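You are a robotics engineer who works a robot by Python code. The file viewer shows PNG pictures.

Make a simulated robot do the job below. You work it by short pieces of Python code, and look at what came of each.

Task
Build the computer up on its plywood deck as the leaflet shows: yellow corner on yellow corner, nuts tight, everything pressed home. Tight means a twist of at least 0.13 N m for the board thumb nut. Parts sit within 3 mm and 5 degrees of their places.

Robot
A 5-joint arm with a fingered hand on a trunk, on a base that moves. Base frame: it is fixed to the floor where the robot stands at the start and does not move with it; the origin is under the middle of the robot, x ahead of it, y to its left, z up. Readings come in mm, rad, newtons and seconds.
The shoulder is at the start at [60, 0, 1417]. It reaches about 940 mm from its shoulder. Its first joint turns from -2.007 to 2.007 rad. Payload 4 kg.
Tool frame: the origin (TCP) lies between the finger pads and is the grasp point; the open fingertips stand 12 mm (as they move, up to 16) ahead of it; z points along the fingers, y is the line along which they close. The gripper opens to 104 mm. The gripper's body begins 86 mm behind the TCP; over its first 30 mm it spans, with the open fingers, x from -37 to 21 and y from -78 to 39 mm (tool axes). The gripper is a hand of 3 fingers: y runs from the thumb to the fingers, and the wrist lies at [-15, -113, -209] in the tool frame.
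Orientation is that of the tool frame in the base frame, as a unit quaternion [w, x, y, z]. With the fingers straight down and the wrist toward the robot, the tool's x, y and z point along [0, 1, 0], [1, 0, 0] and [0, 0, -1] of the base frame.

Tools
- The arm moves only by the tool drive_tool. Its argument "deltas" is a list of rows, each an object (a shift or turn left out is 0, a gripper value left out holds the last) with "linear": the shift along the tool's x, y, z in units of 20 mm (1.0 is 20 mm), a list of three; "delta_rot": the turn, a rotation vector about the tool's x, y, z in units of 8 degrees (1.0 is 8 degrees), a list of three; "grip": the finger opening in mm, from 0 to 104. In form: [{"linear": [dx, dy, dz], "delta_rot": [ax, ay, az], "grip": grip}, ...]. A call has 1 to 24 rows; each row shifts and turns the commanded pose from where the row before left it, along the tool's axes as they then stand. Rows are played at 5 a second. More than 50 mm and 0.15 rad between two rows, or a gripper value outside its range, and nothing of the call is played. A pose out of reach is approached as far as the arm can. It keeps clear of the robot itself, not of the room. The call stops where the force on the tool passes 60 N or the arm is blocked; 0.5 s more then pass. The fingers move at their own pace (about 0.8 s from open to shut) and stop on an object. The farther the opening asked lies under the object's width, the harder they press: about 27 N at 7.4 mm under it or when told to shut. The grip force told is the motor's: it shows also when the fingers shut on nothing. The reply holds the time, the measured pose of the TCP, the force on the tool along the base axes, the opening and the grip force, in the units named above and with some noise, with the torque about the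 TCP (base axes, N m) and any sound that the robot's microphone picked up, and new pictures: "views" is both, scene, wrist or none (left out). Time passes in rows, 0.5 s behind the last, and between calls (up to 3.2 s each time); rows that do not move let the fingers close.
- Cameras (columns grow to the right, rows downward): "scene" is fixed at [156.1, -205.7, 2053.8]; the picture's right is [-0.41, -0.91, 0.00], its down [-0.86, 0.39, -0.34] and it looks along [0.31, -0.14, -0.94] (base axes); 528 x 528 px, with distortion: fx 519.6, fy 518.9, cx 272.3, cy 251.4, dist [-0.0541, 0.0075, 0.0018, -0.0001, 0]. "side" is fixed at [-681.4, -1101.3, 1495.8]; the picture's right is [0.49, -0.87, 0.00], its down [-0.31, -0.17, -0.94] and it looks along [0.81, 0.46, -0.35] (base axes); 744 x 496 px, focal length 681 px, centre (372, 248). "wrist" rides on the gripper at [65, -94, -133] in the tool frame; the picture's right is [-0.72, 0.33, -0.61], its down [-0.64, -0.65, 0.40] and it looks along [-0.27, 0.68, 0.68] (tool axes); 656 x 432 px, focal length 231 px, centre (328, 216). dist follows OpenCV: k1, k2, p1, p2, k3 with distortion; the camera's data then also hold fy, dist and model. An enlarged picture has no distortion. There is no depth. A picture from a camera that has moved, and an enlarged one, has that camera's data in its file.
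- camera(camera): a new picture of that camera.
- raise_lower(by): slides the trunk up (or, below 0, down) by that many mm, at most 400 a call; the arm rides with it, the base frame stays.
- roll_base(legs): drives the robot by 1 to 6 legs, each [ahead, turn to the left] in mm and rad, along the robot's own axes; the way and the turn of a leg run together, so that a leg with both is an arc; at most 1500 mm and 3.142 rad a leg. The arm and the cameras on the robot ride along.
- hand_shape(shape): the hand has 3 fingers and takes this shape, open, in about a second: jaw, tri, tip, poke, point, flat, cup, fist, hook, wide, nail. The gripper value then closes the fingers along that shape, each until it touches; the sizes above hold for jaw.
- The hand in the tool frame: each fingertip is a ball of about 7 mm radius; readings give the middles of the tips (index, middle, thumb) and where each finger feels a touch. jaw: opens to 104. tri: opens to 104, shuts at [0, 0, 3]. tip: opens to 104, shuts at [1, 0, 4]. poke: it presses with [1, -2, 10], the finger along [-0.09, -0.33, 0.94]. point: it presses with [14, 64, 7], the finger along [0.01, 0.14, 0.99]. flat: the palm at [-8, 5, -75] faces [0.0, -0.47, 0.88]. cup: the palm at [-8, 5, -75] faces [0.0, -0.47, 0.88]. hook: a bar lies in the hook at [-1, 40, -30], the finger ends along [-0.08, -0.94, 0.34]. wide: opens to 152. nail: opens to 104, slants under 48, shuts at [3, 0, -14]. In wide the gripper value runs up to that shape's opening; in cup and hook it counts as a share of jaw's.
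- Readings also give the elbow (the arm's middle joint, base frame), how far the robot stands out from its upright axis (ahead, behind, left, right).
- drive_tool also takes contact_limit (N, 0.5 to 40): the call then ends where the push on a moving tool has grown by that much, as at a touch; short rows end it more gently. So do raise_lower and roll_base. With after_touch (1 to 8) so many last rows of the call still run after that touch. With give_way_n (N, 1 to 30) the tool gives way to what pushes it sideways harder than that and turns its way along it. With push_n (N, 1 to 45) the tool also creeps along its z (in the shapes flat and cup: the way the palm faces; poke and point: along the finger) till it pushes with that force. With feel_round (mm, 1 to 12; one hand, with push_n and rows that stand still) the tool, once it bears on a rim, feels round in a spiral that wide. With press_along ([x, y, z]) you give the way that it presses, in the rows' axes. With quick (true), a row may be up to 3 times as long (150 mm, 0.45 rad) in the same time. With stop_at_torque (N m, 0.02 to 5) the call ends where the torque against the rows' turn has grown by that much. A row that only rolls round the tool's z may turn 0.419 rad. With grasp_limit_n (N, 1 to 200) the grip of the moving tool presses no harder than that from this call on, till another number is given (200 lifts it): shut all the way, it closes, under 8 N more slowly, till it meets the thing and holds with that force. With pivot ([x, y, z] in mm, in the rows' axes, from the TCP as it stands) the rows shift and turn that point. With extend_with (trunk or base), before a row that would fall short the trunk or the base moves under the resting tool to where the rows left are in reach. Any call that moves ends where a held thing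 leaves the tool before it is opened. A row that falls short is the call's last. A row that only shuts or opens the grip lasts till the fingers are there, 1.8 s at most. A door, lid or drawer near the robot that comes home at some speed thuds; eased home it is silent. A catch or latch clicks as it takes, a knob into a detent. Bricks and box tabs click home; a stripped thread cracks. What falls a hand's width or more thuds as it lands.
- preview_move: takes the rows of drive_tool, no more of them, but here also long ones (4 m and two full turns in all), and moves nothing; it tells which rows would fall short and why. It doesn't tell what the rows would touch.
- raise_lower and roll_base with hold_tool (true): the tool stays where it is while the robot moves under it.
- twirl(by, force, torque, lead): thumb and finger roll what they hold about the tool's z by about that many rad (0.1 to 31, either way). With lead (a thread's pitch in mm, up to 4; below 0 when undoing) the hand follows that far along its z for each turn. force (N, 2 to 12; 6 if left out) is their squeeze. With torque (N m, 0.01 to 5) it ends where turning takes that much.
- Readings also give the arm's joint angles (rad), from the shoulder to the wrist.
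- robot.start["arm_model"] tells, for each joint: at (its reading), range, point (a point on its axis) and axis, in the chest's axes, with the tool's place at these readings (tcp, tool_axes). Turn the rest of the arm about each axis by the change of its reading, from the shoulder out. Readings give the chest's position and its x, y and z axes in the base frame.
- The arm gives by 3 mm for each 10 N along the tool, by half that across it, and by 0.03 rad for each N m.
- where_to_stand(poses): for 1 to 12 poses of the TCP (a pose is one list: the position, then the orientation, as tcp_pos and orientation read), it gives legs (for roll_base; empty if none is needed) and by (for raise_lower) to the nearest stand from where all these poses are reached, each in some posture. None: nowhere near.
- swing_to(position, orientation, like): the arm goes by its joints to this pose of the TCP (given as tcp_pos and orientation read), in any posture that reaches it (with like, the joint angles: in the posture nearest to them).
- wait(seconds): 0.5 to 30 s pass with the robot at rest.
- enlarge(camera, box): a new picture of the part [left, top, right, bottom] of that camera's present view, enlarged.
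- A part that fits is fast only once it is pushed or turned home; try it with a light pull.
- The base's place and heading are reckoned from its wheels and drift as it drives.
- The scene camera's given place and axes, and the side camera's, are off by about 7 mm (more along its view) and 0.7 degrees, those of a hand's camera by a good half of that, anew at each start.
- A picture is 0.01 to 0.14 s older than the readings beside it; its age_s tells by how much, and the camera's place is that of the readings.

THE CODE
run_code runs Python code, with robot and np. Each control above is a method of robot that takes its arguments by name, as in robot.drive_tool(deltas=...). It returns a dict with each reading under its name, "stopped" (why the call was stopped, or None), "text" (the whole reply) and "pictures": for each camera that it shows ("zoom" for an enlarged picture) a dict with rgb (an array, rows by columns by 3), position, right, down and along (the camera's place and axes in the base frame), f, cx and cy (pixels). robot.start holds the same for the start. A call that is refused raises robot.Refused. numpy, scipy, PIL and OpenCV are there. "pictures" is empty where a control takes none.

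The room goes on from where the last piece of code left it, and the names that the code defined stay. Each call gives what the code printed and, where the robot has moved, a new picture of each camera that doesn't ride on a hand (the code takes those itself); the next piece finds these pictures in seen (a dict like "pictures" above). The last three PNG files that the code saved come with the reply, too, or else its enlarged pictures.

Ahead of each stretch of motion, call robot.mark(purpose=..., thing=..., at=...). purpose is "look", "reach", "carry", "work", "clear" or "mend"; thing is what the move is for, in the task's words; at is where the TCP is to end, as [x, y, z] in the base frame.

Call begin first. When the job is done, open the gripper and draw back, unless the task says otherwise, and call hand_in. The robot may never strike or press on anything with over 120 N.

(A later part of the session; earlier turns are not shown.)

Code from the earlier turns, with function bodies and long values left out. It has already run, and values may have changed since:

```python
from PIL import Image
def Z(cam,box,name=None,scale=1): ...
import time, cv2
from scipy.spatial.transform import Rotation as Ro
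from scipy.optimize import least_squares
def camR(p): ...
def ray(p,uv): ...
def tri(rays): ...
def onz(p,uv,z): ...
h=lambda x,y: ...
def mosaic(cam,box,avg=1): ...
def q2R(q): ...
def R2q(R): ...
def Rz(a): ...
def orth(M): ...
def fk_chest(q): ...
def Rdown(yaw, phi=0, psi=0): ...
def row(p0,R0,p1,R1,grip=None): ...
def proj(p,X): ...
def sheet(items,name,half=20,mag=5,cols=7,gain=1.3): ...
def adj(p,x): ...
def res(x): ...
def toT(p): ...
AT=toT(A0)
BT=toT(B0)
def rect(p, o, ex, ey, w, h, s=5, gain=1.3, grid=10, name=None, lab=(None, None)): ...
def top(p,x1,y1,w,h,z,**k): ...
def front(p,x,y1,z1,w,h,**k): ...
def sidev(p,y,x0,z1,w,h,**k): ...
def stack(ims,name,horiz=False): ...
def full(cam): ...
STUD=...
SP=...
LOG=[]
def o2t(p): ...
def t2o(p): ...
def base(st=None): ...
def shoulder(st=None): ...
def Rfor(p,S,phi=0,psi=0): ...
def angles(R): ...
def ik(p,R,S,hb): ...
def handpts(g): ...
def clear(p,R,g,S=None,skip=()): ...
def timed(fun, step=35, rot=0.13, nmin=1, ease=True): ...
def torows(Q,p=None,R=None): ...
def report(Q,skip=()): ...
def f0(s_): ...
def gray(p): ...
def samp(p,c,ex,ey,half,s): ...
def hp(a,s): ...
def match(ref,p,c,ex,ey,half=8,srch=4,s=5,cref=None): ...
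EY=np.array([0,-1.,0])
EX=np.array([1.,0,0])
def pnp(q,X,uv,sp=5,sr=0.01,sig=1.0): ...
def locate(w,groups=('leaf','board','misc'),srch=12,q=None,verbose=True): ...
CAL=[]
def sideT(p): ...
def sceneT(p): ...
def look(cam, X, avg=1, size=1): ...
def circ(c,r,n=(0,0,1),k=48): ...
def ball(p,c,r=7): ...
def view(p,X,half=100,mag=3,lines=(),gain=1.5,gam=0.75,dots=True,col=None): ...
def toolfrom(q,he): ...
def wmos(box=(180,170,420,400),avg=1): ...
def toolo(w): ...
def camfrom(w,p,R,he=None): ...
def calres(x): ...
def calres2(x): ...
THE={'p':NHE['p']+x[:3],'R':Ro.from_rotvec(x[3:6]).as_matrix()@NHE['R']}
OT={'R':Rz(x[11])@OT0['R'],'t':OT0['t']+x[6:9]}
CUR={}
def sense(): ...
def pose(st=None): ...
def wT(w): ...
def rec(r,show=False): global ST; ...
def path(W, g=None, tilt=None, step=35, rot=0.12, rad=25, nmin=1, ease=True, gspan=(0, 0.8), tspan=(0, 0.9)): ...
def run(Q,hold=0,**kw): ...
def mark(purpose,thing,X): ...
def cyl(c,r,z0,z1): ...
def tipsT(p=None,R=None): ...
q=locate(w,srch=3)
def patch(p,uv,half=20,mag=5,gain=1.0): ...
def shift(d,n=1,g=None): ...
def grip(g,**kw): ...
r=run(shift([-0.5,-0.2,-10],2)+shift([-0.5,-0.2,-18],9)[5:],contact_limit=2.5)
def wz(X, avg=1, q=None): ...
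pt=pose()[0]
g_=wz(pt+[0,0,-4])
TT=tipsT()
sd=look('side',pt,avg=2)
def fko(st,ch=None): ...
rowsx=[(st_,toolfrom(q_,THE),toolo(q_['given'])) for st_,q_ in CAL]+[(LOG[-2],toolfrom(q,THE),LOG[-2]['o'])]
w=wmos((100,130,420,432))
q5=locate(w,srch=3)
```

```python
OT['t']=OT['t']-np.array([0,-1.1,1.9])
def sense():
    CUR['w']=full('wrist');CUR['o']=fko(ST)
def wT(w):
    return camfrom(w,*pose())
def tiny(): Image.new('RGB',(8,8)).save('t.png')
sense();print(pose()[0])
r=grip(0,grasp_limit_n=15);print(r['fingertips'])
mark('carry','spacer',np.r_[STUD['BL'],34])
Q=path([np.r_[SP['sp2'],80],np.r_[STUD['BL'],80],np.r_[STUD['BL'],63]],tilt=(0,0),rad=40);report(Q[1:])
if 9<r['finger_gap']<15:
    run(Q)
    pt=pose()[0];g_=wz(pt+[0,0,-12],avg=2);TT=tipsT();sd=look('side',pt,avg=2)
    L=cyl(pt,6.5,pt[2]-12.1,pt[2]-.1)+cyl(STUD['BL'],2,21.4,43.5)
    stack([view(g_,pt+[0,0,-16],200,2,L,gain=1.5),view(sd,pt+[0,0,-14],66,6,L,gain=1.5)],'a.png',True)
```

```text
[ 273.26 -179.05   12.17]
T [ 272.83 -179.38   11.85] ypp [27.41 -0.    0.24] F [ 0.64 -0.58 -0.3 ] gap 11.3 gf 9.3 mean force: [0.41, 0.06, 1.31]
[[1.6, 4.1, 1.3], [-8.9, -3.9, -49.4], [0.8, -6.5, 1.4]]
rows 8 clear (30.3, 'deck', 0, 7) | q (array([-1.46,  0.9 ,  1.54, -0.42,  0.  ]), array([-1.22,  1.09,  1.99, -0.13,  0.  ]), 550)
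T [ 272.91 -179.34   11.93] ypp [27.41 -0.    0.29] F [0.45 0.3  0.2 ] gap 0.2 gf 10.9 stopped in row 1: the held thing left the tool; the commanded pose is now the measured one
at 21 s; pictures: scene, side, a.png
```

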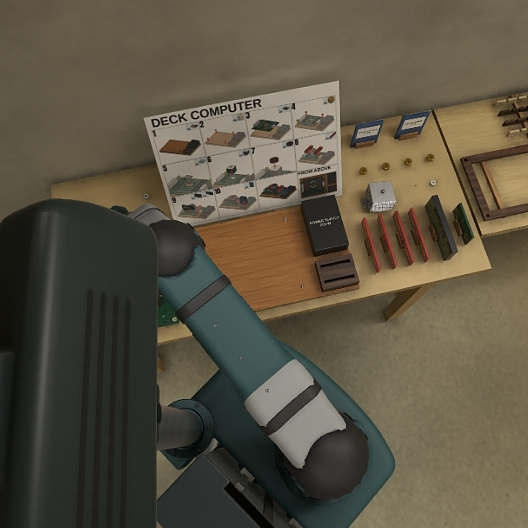

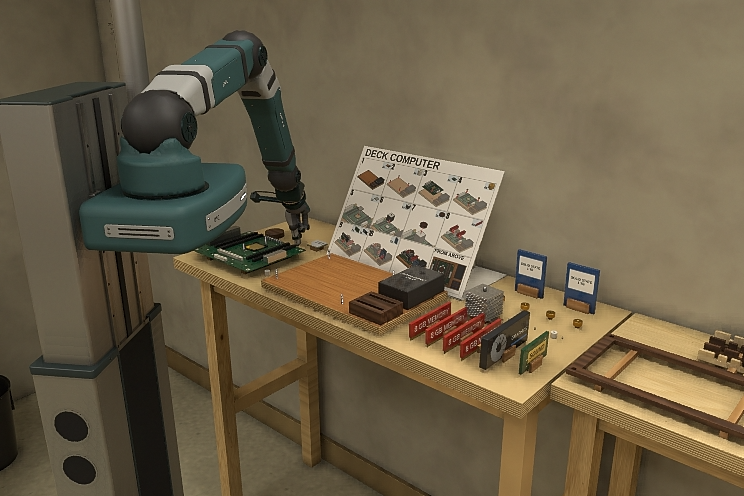

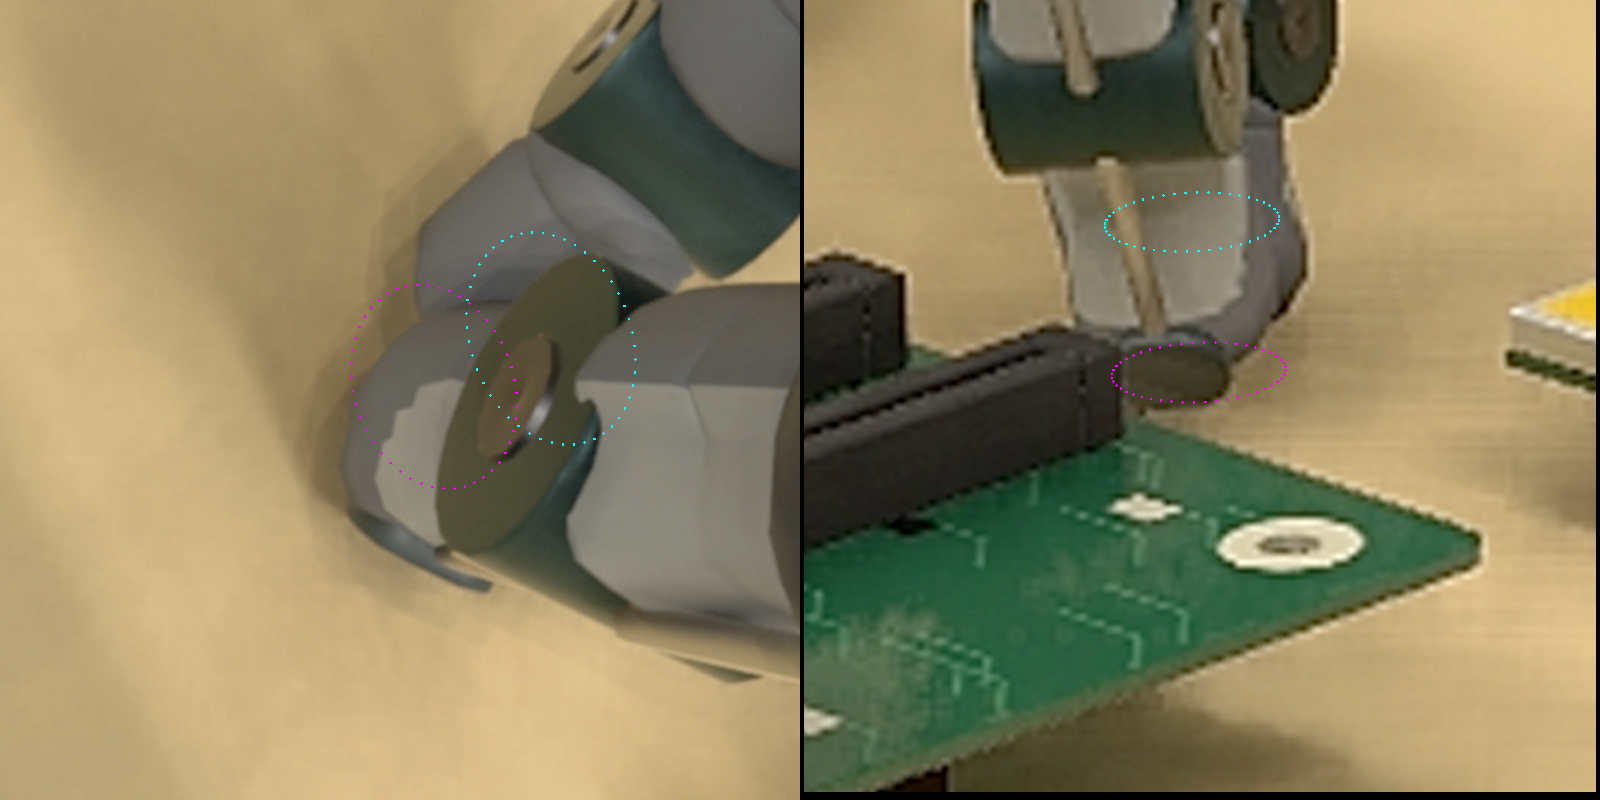

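```python
print(LOG[-2]['text'])
w=mosaic('wrist',[0,100,656,432]);Image.fromarray(w['rgb']).resize((w['rgb'].shape[1]//3,w['rgb'].shape[0]//3),Image.LANCZOS).save('a.png')
Z('side',[170,190,400,343],'b.png',2)
Z('scene',[140,90,490,330],'c.png',2)
```

```text
time_s: 20.1
tcp_pos: [715.2, -74.5, 871.9]
orientation: [-0.002, 0.607, 0.795, -0.002]
force: [0.5, -0.7, -0.3]
mean force: [0.41, 0.06, 1.31]
moment: [0.0, 0.01, 0.02]
finger_gap: 11.3
grip_force: 9.3
shape: tip
fingertips: [[1.6, 4.1, 1.3], [-8.9, -3.9, -49.4], [0.8, -6.5, 1.4]]
joint angles: [-1.461, 1.216, 0.0, 1.45, 0.0, -0.166, 0.0]
elbow: [422.5, -168.7, 1378.5]
joints allow a turn about the tool's z of: [0.0, 0.0]
trunk travel left (down, up): [-810.0, 180.0]
robot x, y, heading: [79.9, -201.3, -1.191]
stands out: [286.0, 286.0, 679.0, 326.0]
chest position: [80.4, -201.6, 1296.8]
chest axes: [[0.3692, -0.9294, 0.0], [0.9294, 0.3692, -0.0003], [0.0003, 0.0001, 1.0]]
at 21 s; pictures: a.png, b.png, c.png
```

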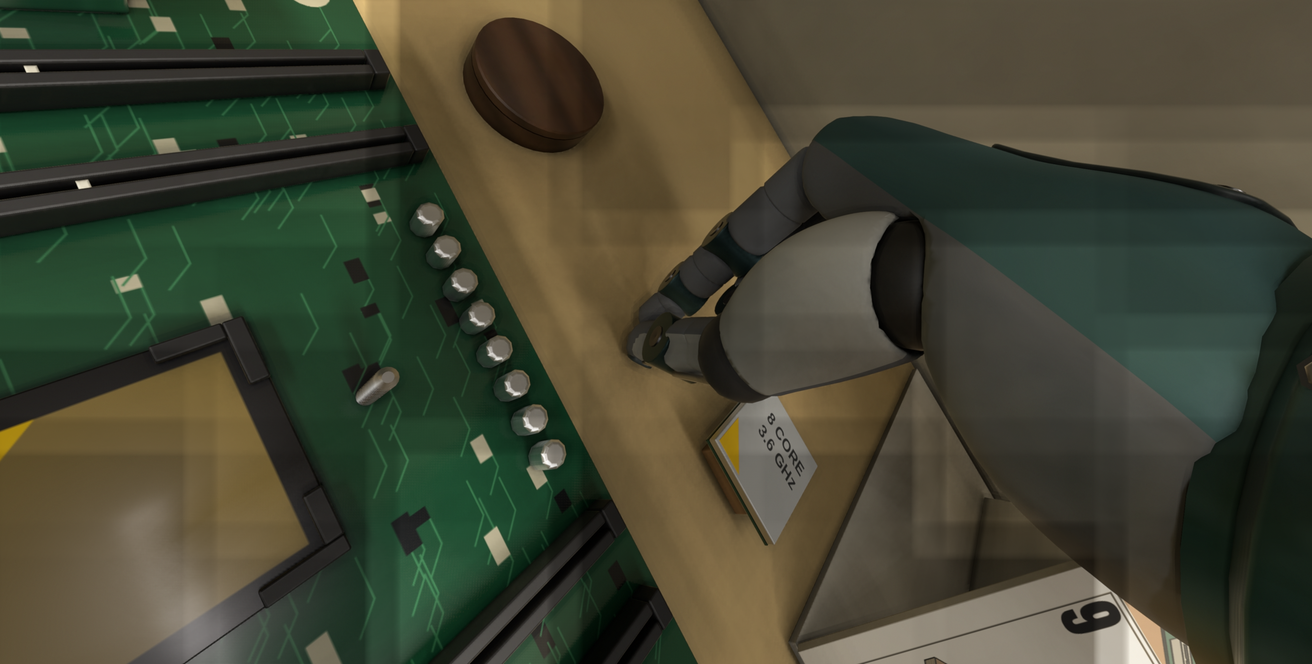

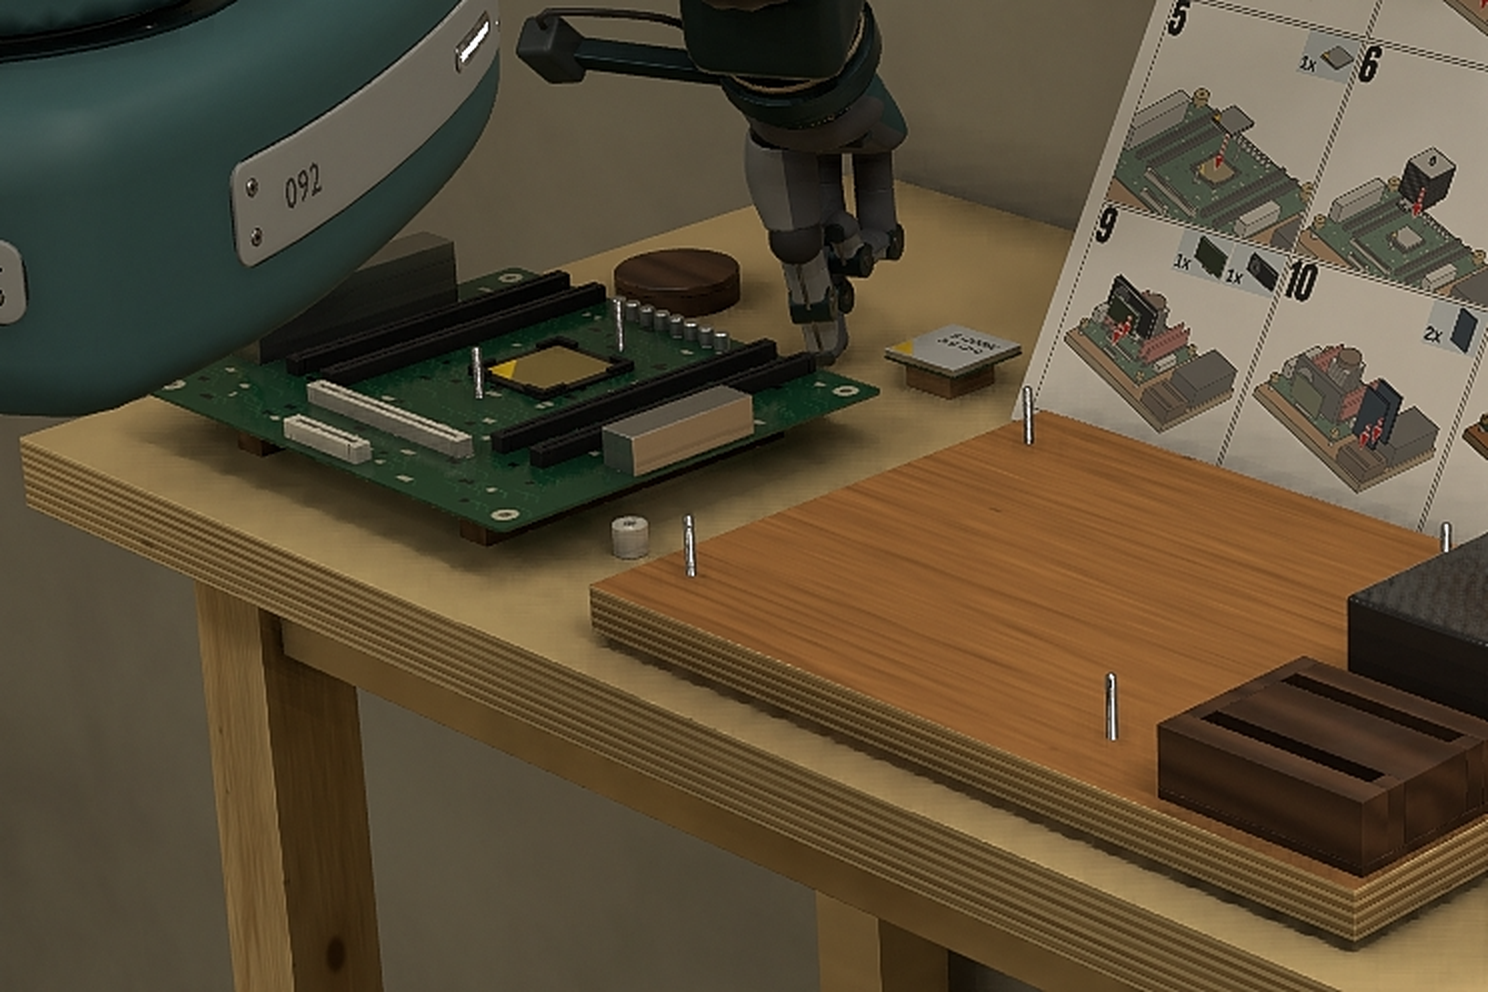

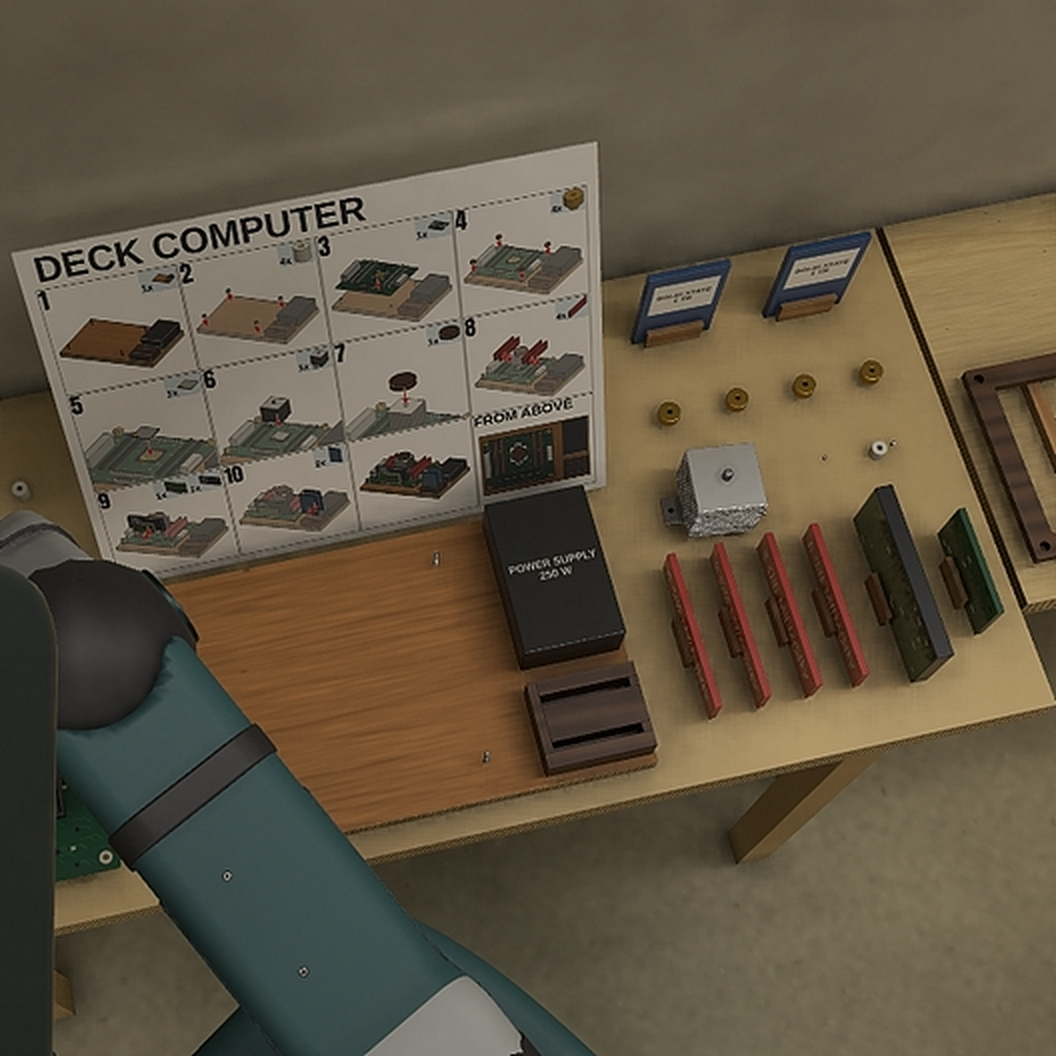

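```python
print([ (l['time_s'],[k for k in l if 'sound' in k or 'hear' in k]) for l in LOG[-3:]])
w2=mosaic('wrist',[0,0,440,170]);Image.fromarray(w2['rgb']).resize((w2['rgb'].shape[1]//3,w2['rgb'].shape[0]//3),Image.LANCZOS).save('a.png')
m=mosaic('side',[165,205,345,300],avg=2);Image.fromarray((255*(m['rgb']/255.*1.6).clip(0,1)**.7).astype(np.uint8)).save('b.png')
a=Z('scene',[40,150,190,300]);b=Z('side',[0,280,330,496])
stack([Image.fromarray(a['rgb']),Image.fromarray(b['rgb'])],'c.png',True)
```

```text
[(18.8, []), (20.1, []), (20.9, [])]
at 21 s; pictures: a.png, b.png, c.png
```

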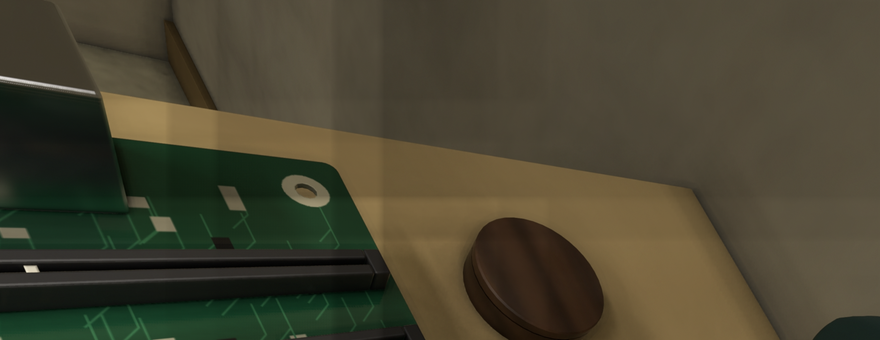

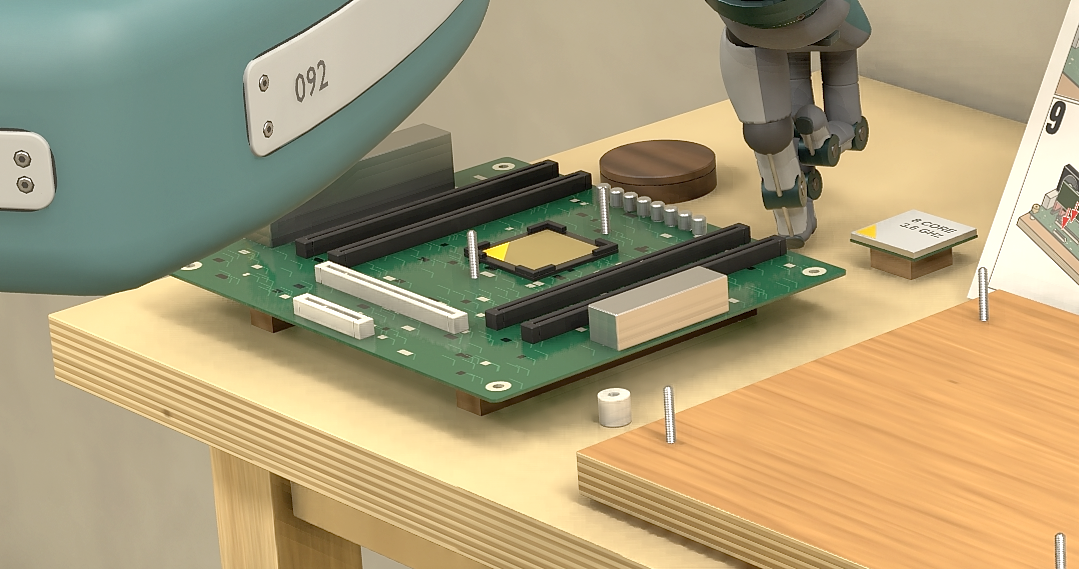

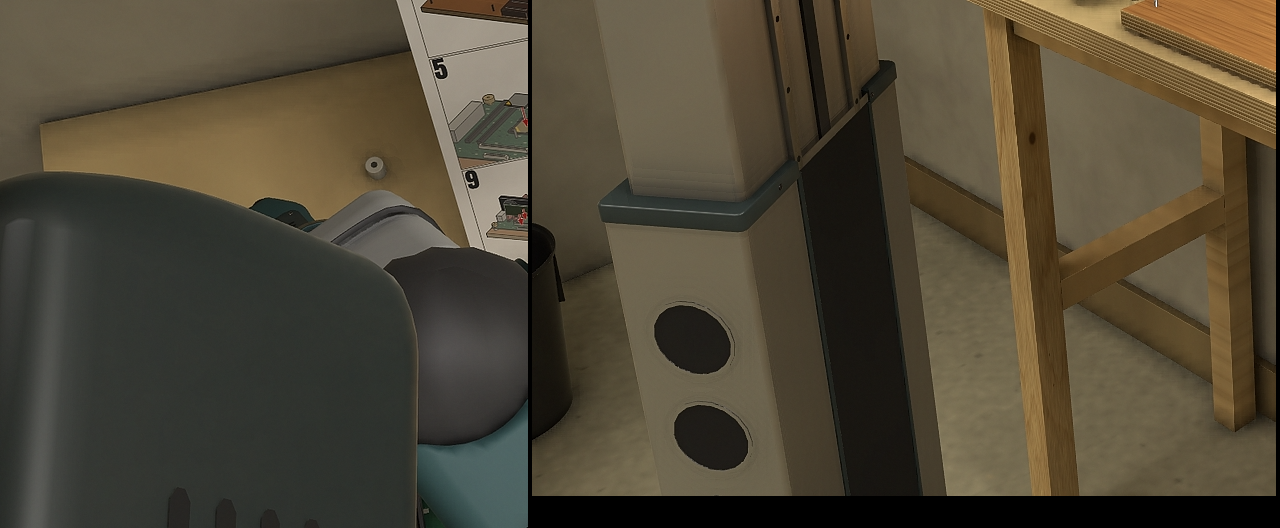

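```python
mark('mend','spacer',np.r_[SP['sp2'],75])
run(path([np.r_[SP['sp2'],75]],step=25))
w=mosaic('wrist',[150,130,480,432]);Image.fromarray((255*(w['rgb']/255.*1.5).clip(0,1)**.8).astype(np.uint8)).resize((w['rgb'].shape[1]//2,w['rgb'].shape[0]//2),Image.LANCZOS).save('a.png')
m=look('side',[280,-200,50]);Image.fromarray((255*(m['rgb']/255.*1.6).clip(0,1)**.7).astype(np.uint8)).save('b.png')
```

```text
T [ 273.18 -179.09   74.8 ] ypp [27.32  0.06  0.18] F [0.17 0.65 0.9 ] gap 0.2 gf 14.8
at 22 s; pictures: scene, side, a.png, b.png
```

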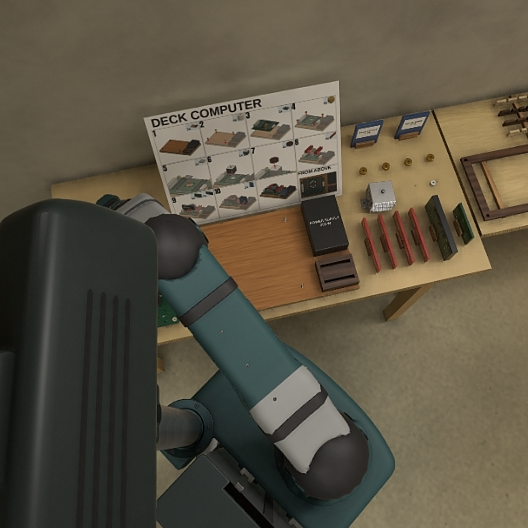

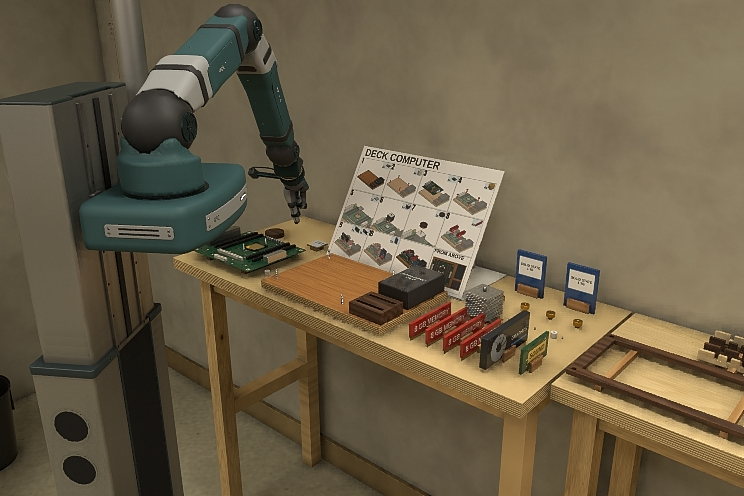

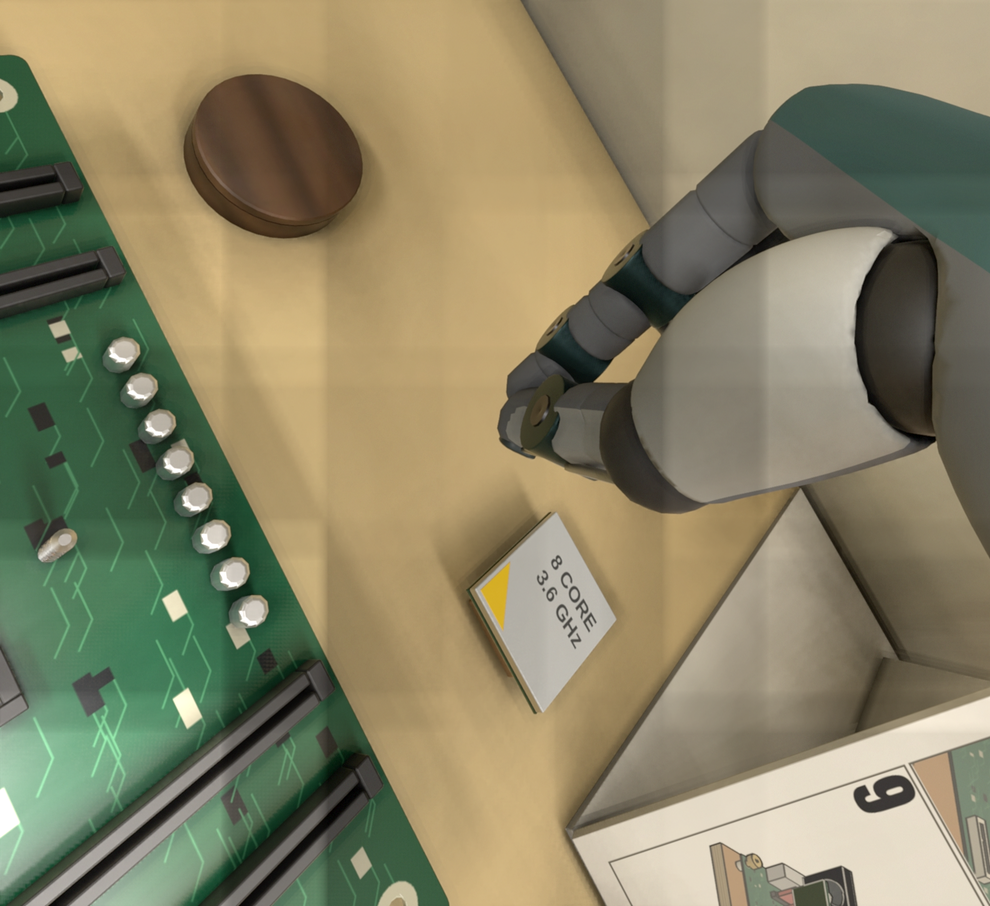

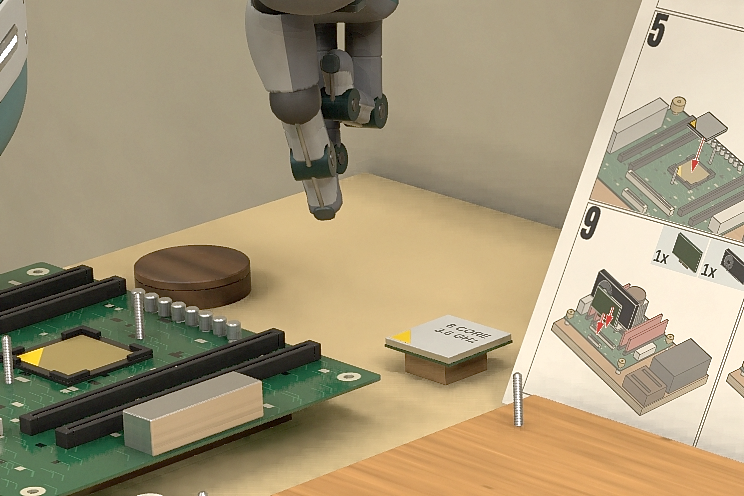

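```python
print([l['time_s'] for l in LOG[-4:]])
def save(p,name,sc=1,gain=1.5,gam=.8):
    im=Image.fromarray((255*(p['rgb']/255.*gain).clip(0,1)**gam).astype(np.uint8))
    if sc!=1: im=im.resize((int(im.width*sc),int(im.height*sc)),Image.LANCZOS)
    if name: im.save(name)
    return im
m1=mosaic('side',[0,310,500,496]);save(m1,'a.png',.55)
m2=mosaic('wrist',[0,0,260,200]);save(m2,'b.png',.7)
m3=mosaic('side',[440,240,744,420]);save(m3,'c.png',.75)
print(match(BT,m,[287,-240,16.3],EY,EX,22,3),match(AT,look('scene',[367,-237,12]),np.r_[SP['sp3'],12],EY,EX,9,3))
```

```text
[18.8, 20.1, 20.9, 22.4]
(0.8868902921676636, array([448.56, 335.52]), array([ 0.16, -0.15])) None
at 22 s; pictures: a.png, b.png, c.png
```

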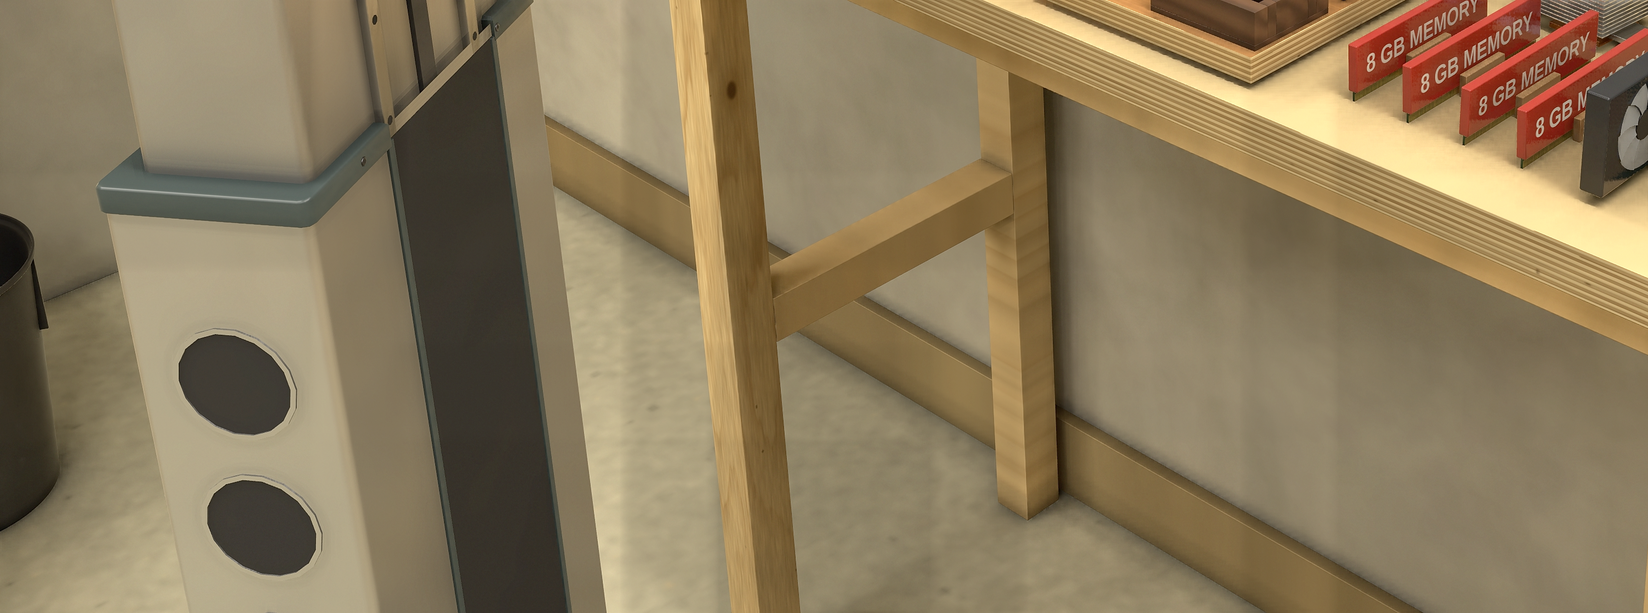

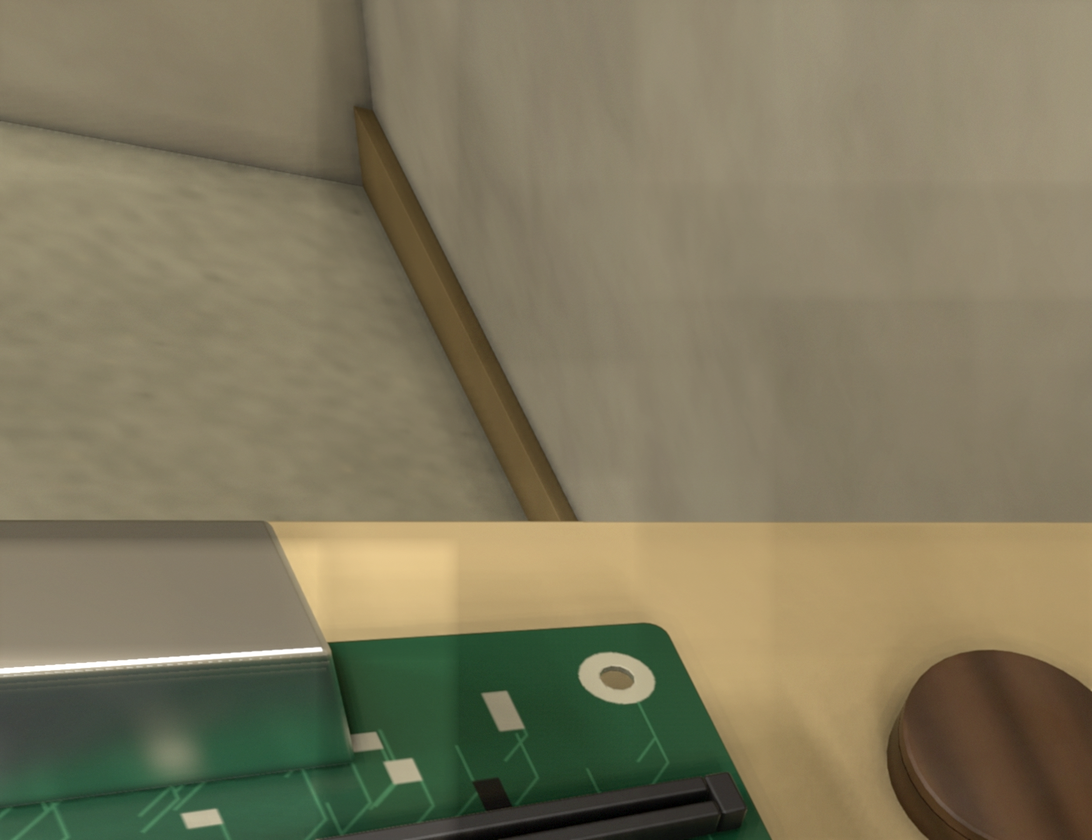

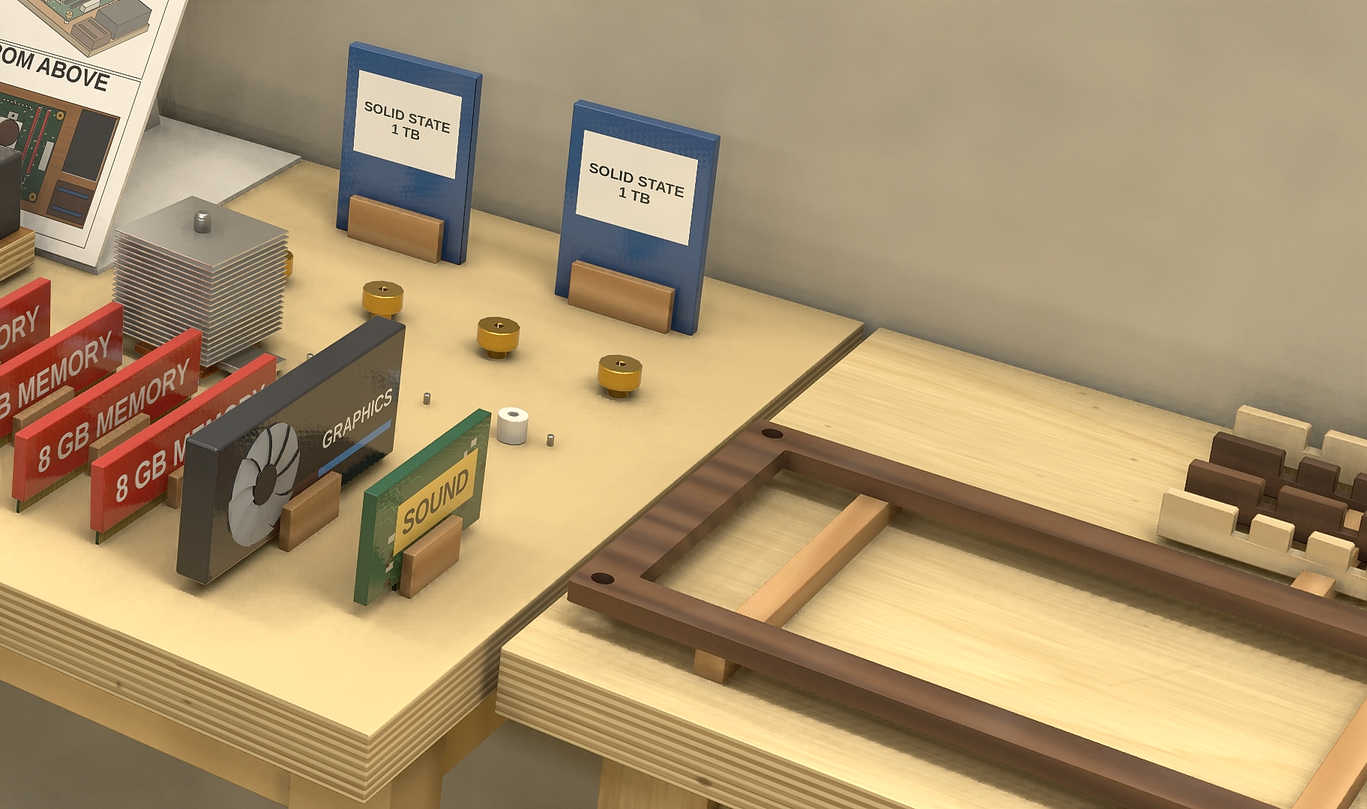

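```python
mark('reach','spacer',np.r_[SP['sp3'],12])
r=rec(robot.hand_shape(shape='tri'));print(r['fingertips'])
Q=path([np.r_[SP['sp3'],75],np.r_[SP['sp3'],45]],tilt=(0,0),g=26,rad=40);report(Q)
print(robot.preview_move(deltas=torows(Q))['text'])
w=mosaic('wrist',[150,130,480,432]);save(w,'a.png',.4)
```

```text
T [ 273.18 -179.09   74.8 ] ypp [27.32  0.06  0.18] F [ 1.01  1.03 -0.9 ] gap 93.8 gf 0.2
[[7.4, 56.7, 3.1], [-8.5, 52.0, 5.1], [0.5, -55.9, 3.0]]
rows 6 clear (8.6, 'leaflet', 11, 5) | q (array([-1.44,  1.07,  1.2 , -0.09,  0.  ]), array([-1.33,  1.26,  1.51,  0.04,  0.  ]), 615)
every row is in reach
fingertips at the last pose, as now bent (base frame): [[851.0, -132.0, 902.0], [853.0, -149.0, 901.0], [736.0, -156.0, 904.0]]
at 24 s; pictures: scene, side, a.png
```

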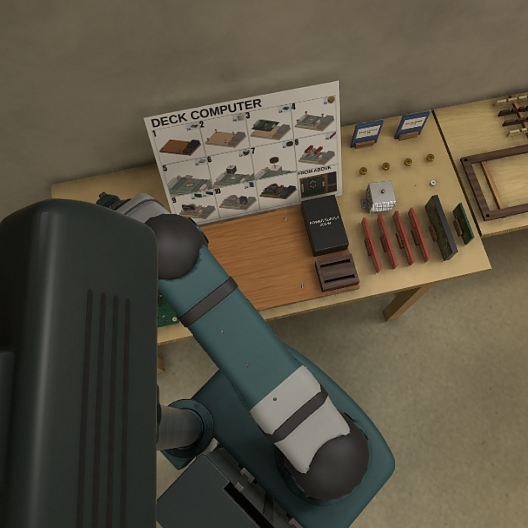

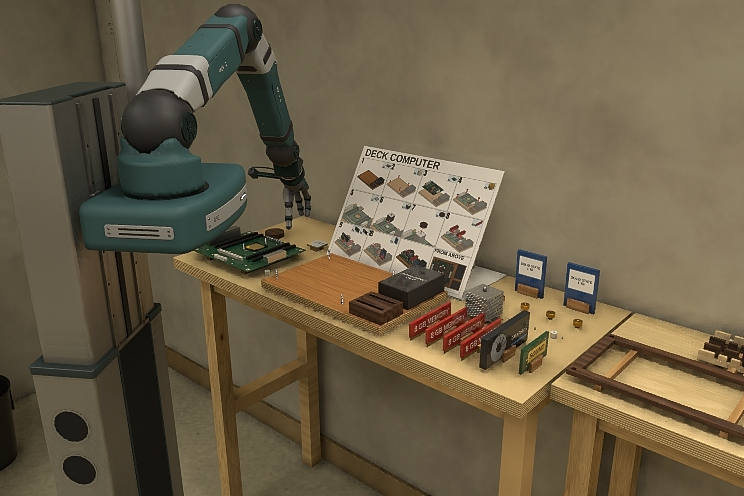

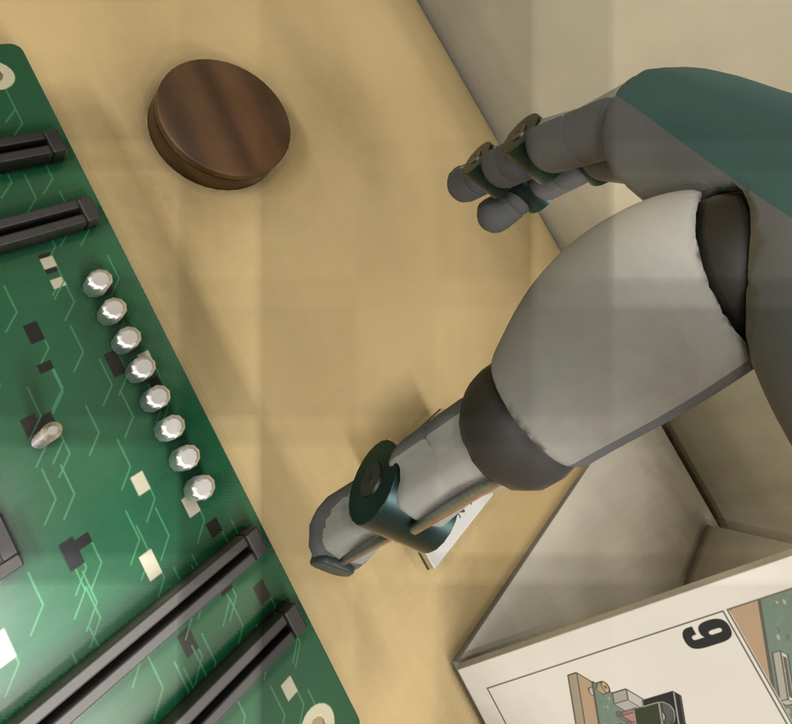

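```python
def handpts(g):
    return np.array([[7,7+g/2,4,7.3],[-9,7+g/2,4,7.3],[8,g/2+19,-16,11],[-11,g/2+19,-16,11],[10,g*.3+27,-42,12],[-14,g*.3+27,-42,12],[10,12,-88,14],[-20,8,-88,15],[0,-8-g/2,3,7.5],[0,-g/2-17,-20,11],[0,-g/4-35,-52,14],[0,-52,-92,22],[-18,-15,-108,20],[0,-15,-108,20],[-18,-40,-128,22],[0,-45,-128,22],[-15,-71,-153,41],[-15,-113,-209,52],[65,-94,-133,20]])
Q=path([np.r_[SP['sp3']+[-8,6],72],np.r_[SP['sp3'],40]],tilt=(np.radians(-3),0),g=26,rad=40);report(Q)
run(Q);print(ST['fingertips'])
w=mosaic('wrist',[150,130,560,432]);save(w,'a.png',.5)
a=look('scene',[350,-280,100]);b=look('side',[330,-280,100]);stack([save(a,None),save(b,None)],'b.png',True)
```

```text
rows 6 clear (14.6, 'leaflet', 14, 5) | q (array([-1.44,  1.07,  1.19, -0.09, -0.09]), array([-1.33,  1.27,  1.51,  0.04, -0.  ]), 617)
T [ 365.84 -236.28   39.14] ypp [24.09 -3.08 -0.05] F [ 0.44  0.81 -0.2 ] gap 27.7 gf 0.0
[[7.5, 18.9, 4.5], [-8.6, 19.2, 2.9], [-0.4, -20.7, 3.1]]
at 26 s; pictures: scene, side, a.png, b.png
```

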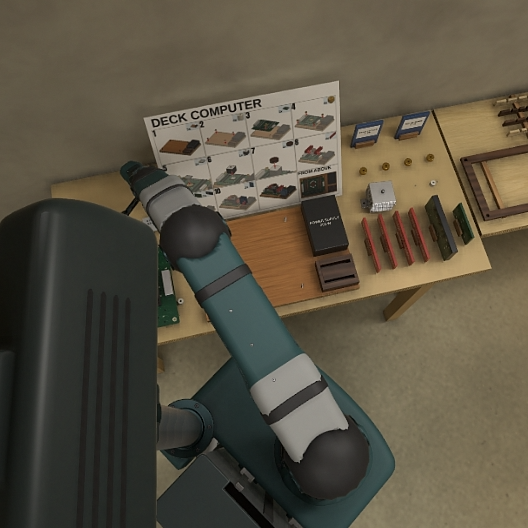

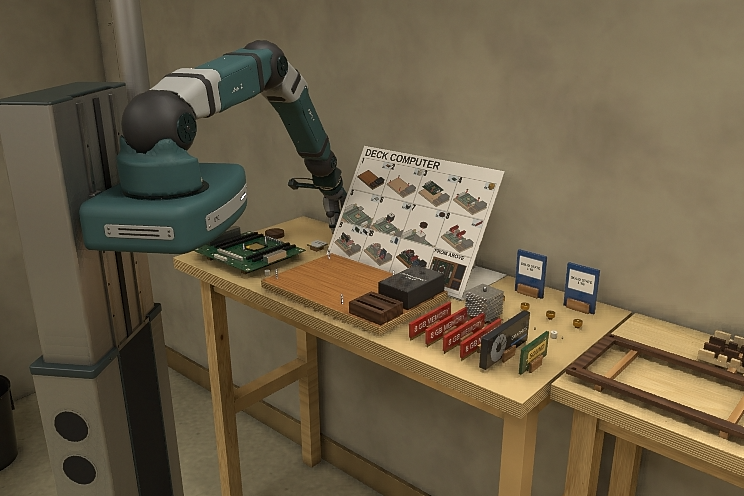

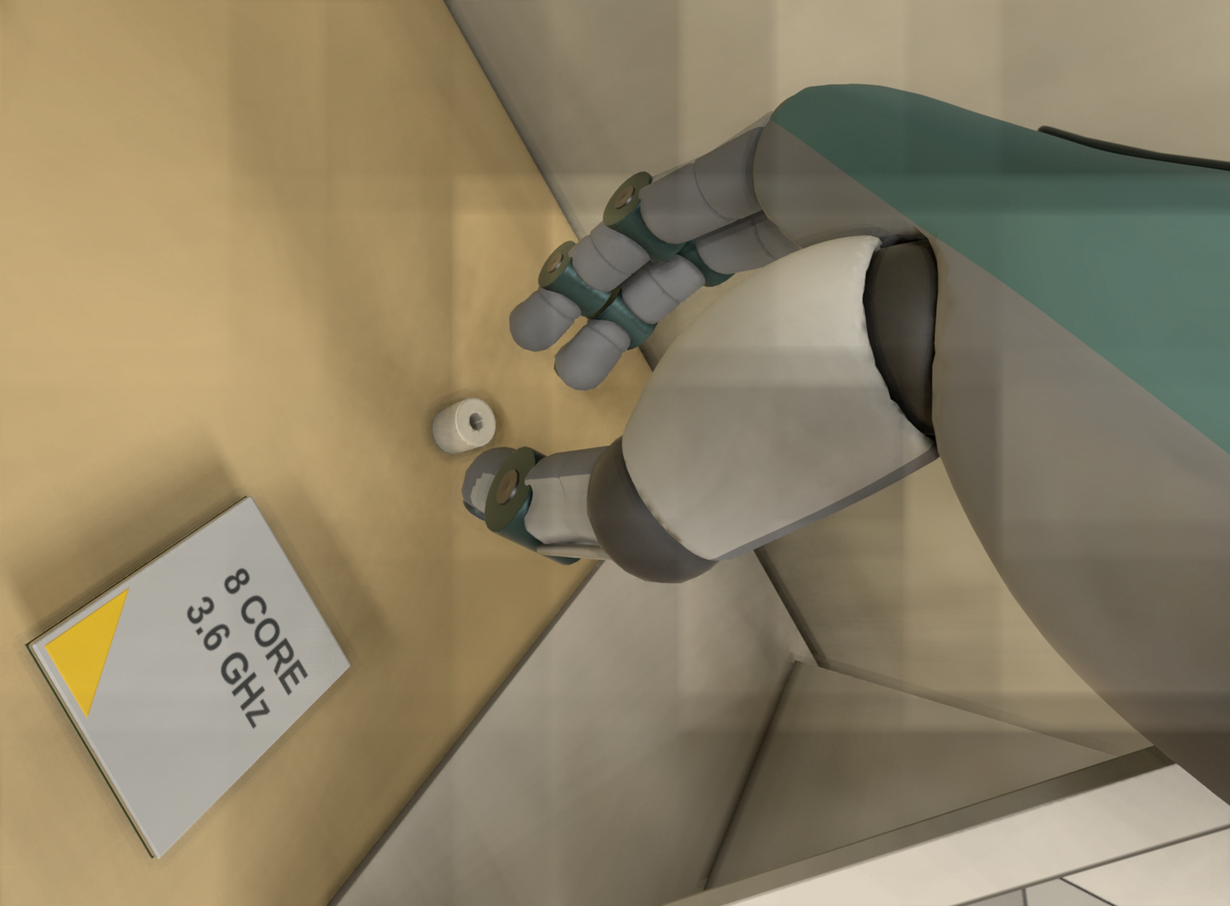

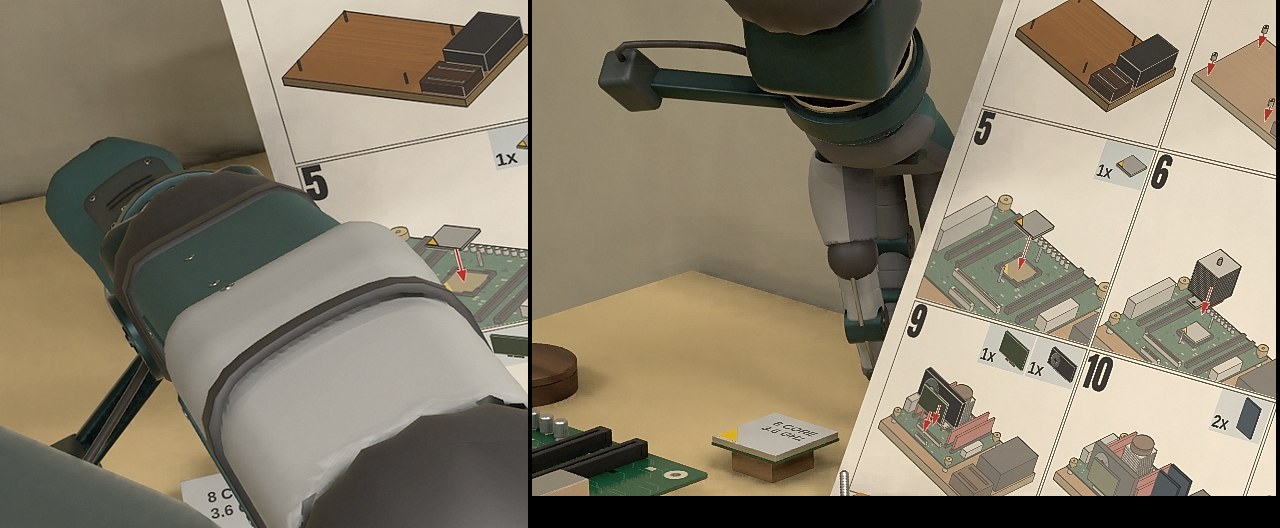

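```python
def edgefit(views,model,x0,srch=8,pol=None,prior=None,it=3,sig=1.2,minc=2.0):
    # model(x)->list of polylines (N,3) (or per view if model takes view); fits x to the strongest edges along the normals
    x=np.array(x0,float)
    for k in range(it):
        obs=[]
        for vi,v in enumerate(views):
            G=cv2.GaussianBlur(v['rgb'].astype(np.float32),(0,0),sig);sr=max(2.5,srch/(k+1))*v.get('ss',1)
            for li,L in enumerate(model(x,vi)):
                uv=proj(v,L);t=np.gradient(uv,axis=0);t/=np.linalg.norm(t,axis=1)[:,None]+1e-9;n=np.c_[-t[:,1],t[:,0]]
                ds=np.arange(-sr-1,sr+1.01,.25);Pn=(uv[:,None]+ds[None,:,None]*n[:,None]).astype(np.float32)
                prof=cv2.remap(G,Pn[...,0],Pn[...,1],cv2.INTER_CUBIC,borderMode=cv2.BORDER_REPLICATE)
                gr=np.linalg.norm(prof[:,4:]-prof[:,:-4],axis=2);j=gr.argmax(1)
                for i in range(len(L)):
                    if 1<j[i]<gr.shape[1]-2 and gr[i,j[i]]>minc and 2<uv[i,0]<G.shape[1]-3 and 2<uv[i,1]<G.shape[0]-3: obs.append((vi,li,i,uv[i]+n[i]*ds[j[i]+2],n[i]))
        def f(x_):
            UV=[[proj(v,L) for L in model(x_,vi)] for vi,v in enumerate(views)]
            r_=np.array([(UV[a][b][c]-d)@e for a,b,c,d,e in obs])
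            return np.r_[r_,(x_-x0)/(np.array(prior) if prior is not None else 1e3)]
        s_=least_squares(f,x,loss='cauchy',f_scale=.7,diff_step=None);x=s_.x
    r_=s_.fun[:len(obs)];return x,(len(obs),int((abs(r_)<1.2).sum()),round(float(np.median(abs(r_))),2))
g_=wT(w)
x,inf=edgefit([g_],lambda x,vi:[circ([x[0],x[1],12],6.5),circ([x[0],x[1],12],2.3,k=20)],SP['sp3'],srch=12);print(x,inf,x-SP['sp3'])
p0,R0=pose();tgt=np.r_[x,9]-R0@np.array([-0.5,1,3.7]);tgt[2]=12.9;print(tgt)
run(path([np.r_[tgt[:2],26],tgt],step=8,rad=6),contact_limit=3)
r=grip(0,grasp_limit_n=5);print(r['fingertips'])
pt=pose()[0];g_=wz(pt+[0,0,-4]);save(g_,'a.png',1.3)
```

```text
[ 365.71 -236.16] (70, 47, 0.85) [-1.19  0.54]
[ 364.51 -235.93   12.9 ]
T [ 365.19 -236.43   13.45] ypp [24.   -3.02 -0.12] F [-0.75  0.66  0.  ] gap 26.5 gf 0.1
T [ 365.59 -236.29   13.68] ypp [24.   -3.02 -0.23] F [ 0.89 -0.32  0.4 ] gap 1.3 gf 5.1 mean force: [0.27, -0.02, 0.38] touch: [[4.9, 4.4, 4.3], [-4.9, 5.0, 3.5], [-0.9, -4.8, 3.2]]
[[8.3, 6.8, 5.0], [-9.4, 8.6, 4.0], [0.1, -10.9, 3.1]]
at 29 s; pictures: scene, side, a.png
```

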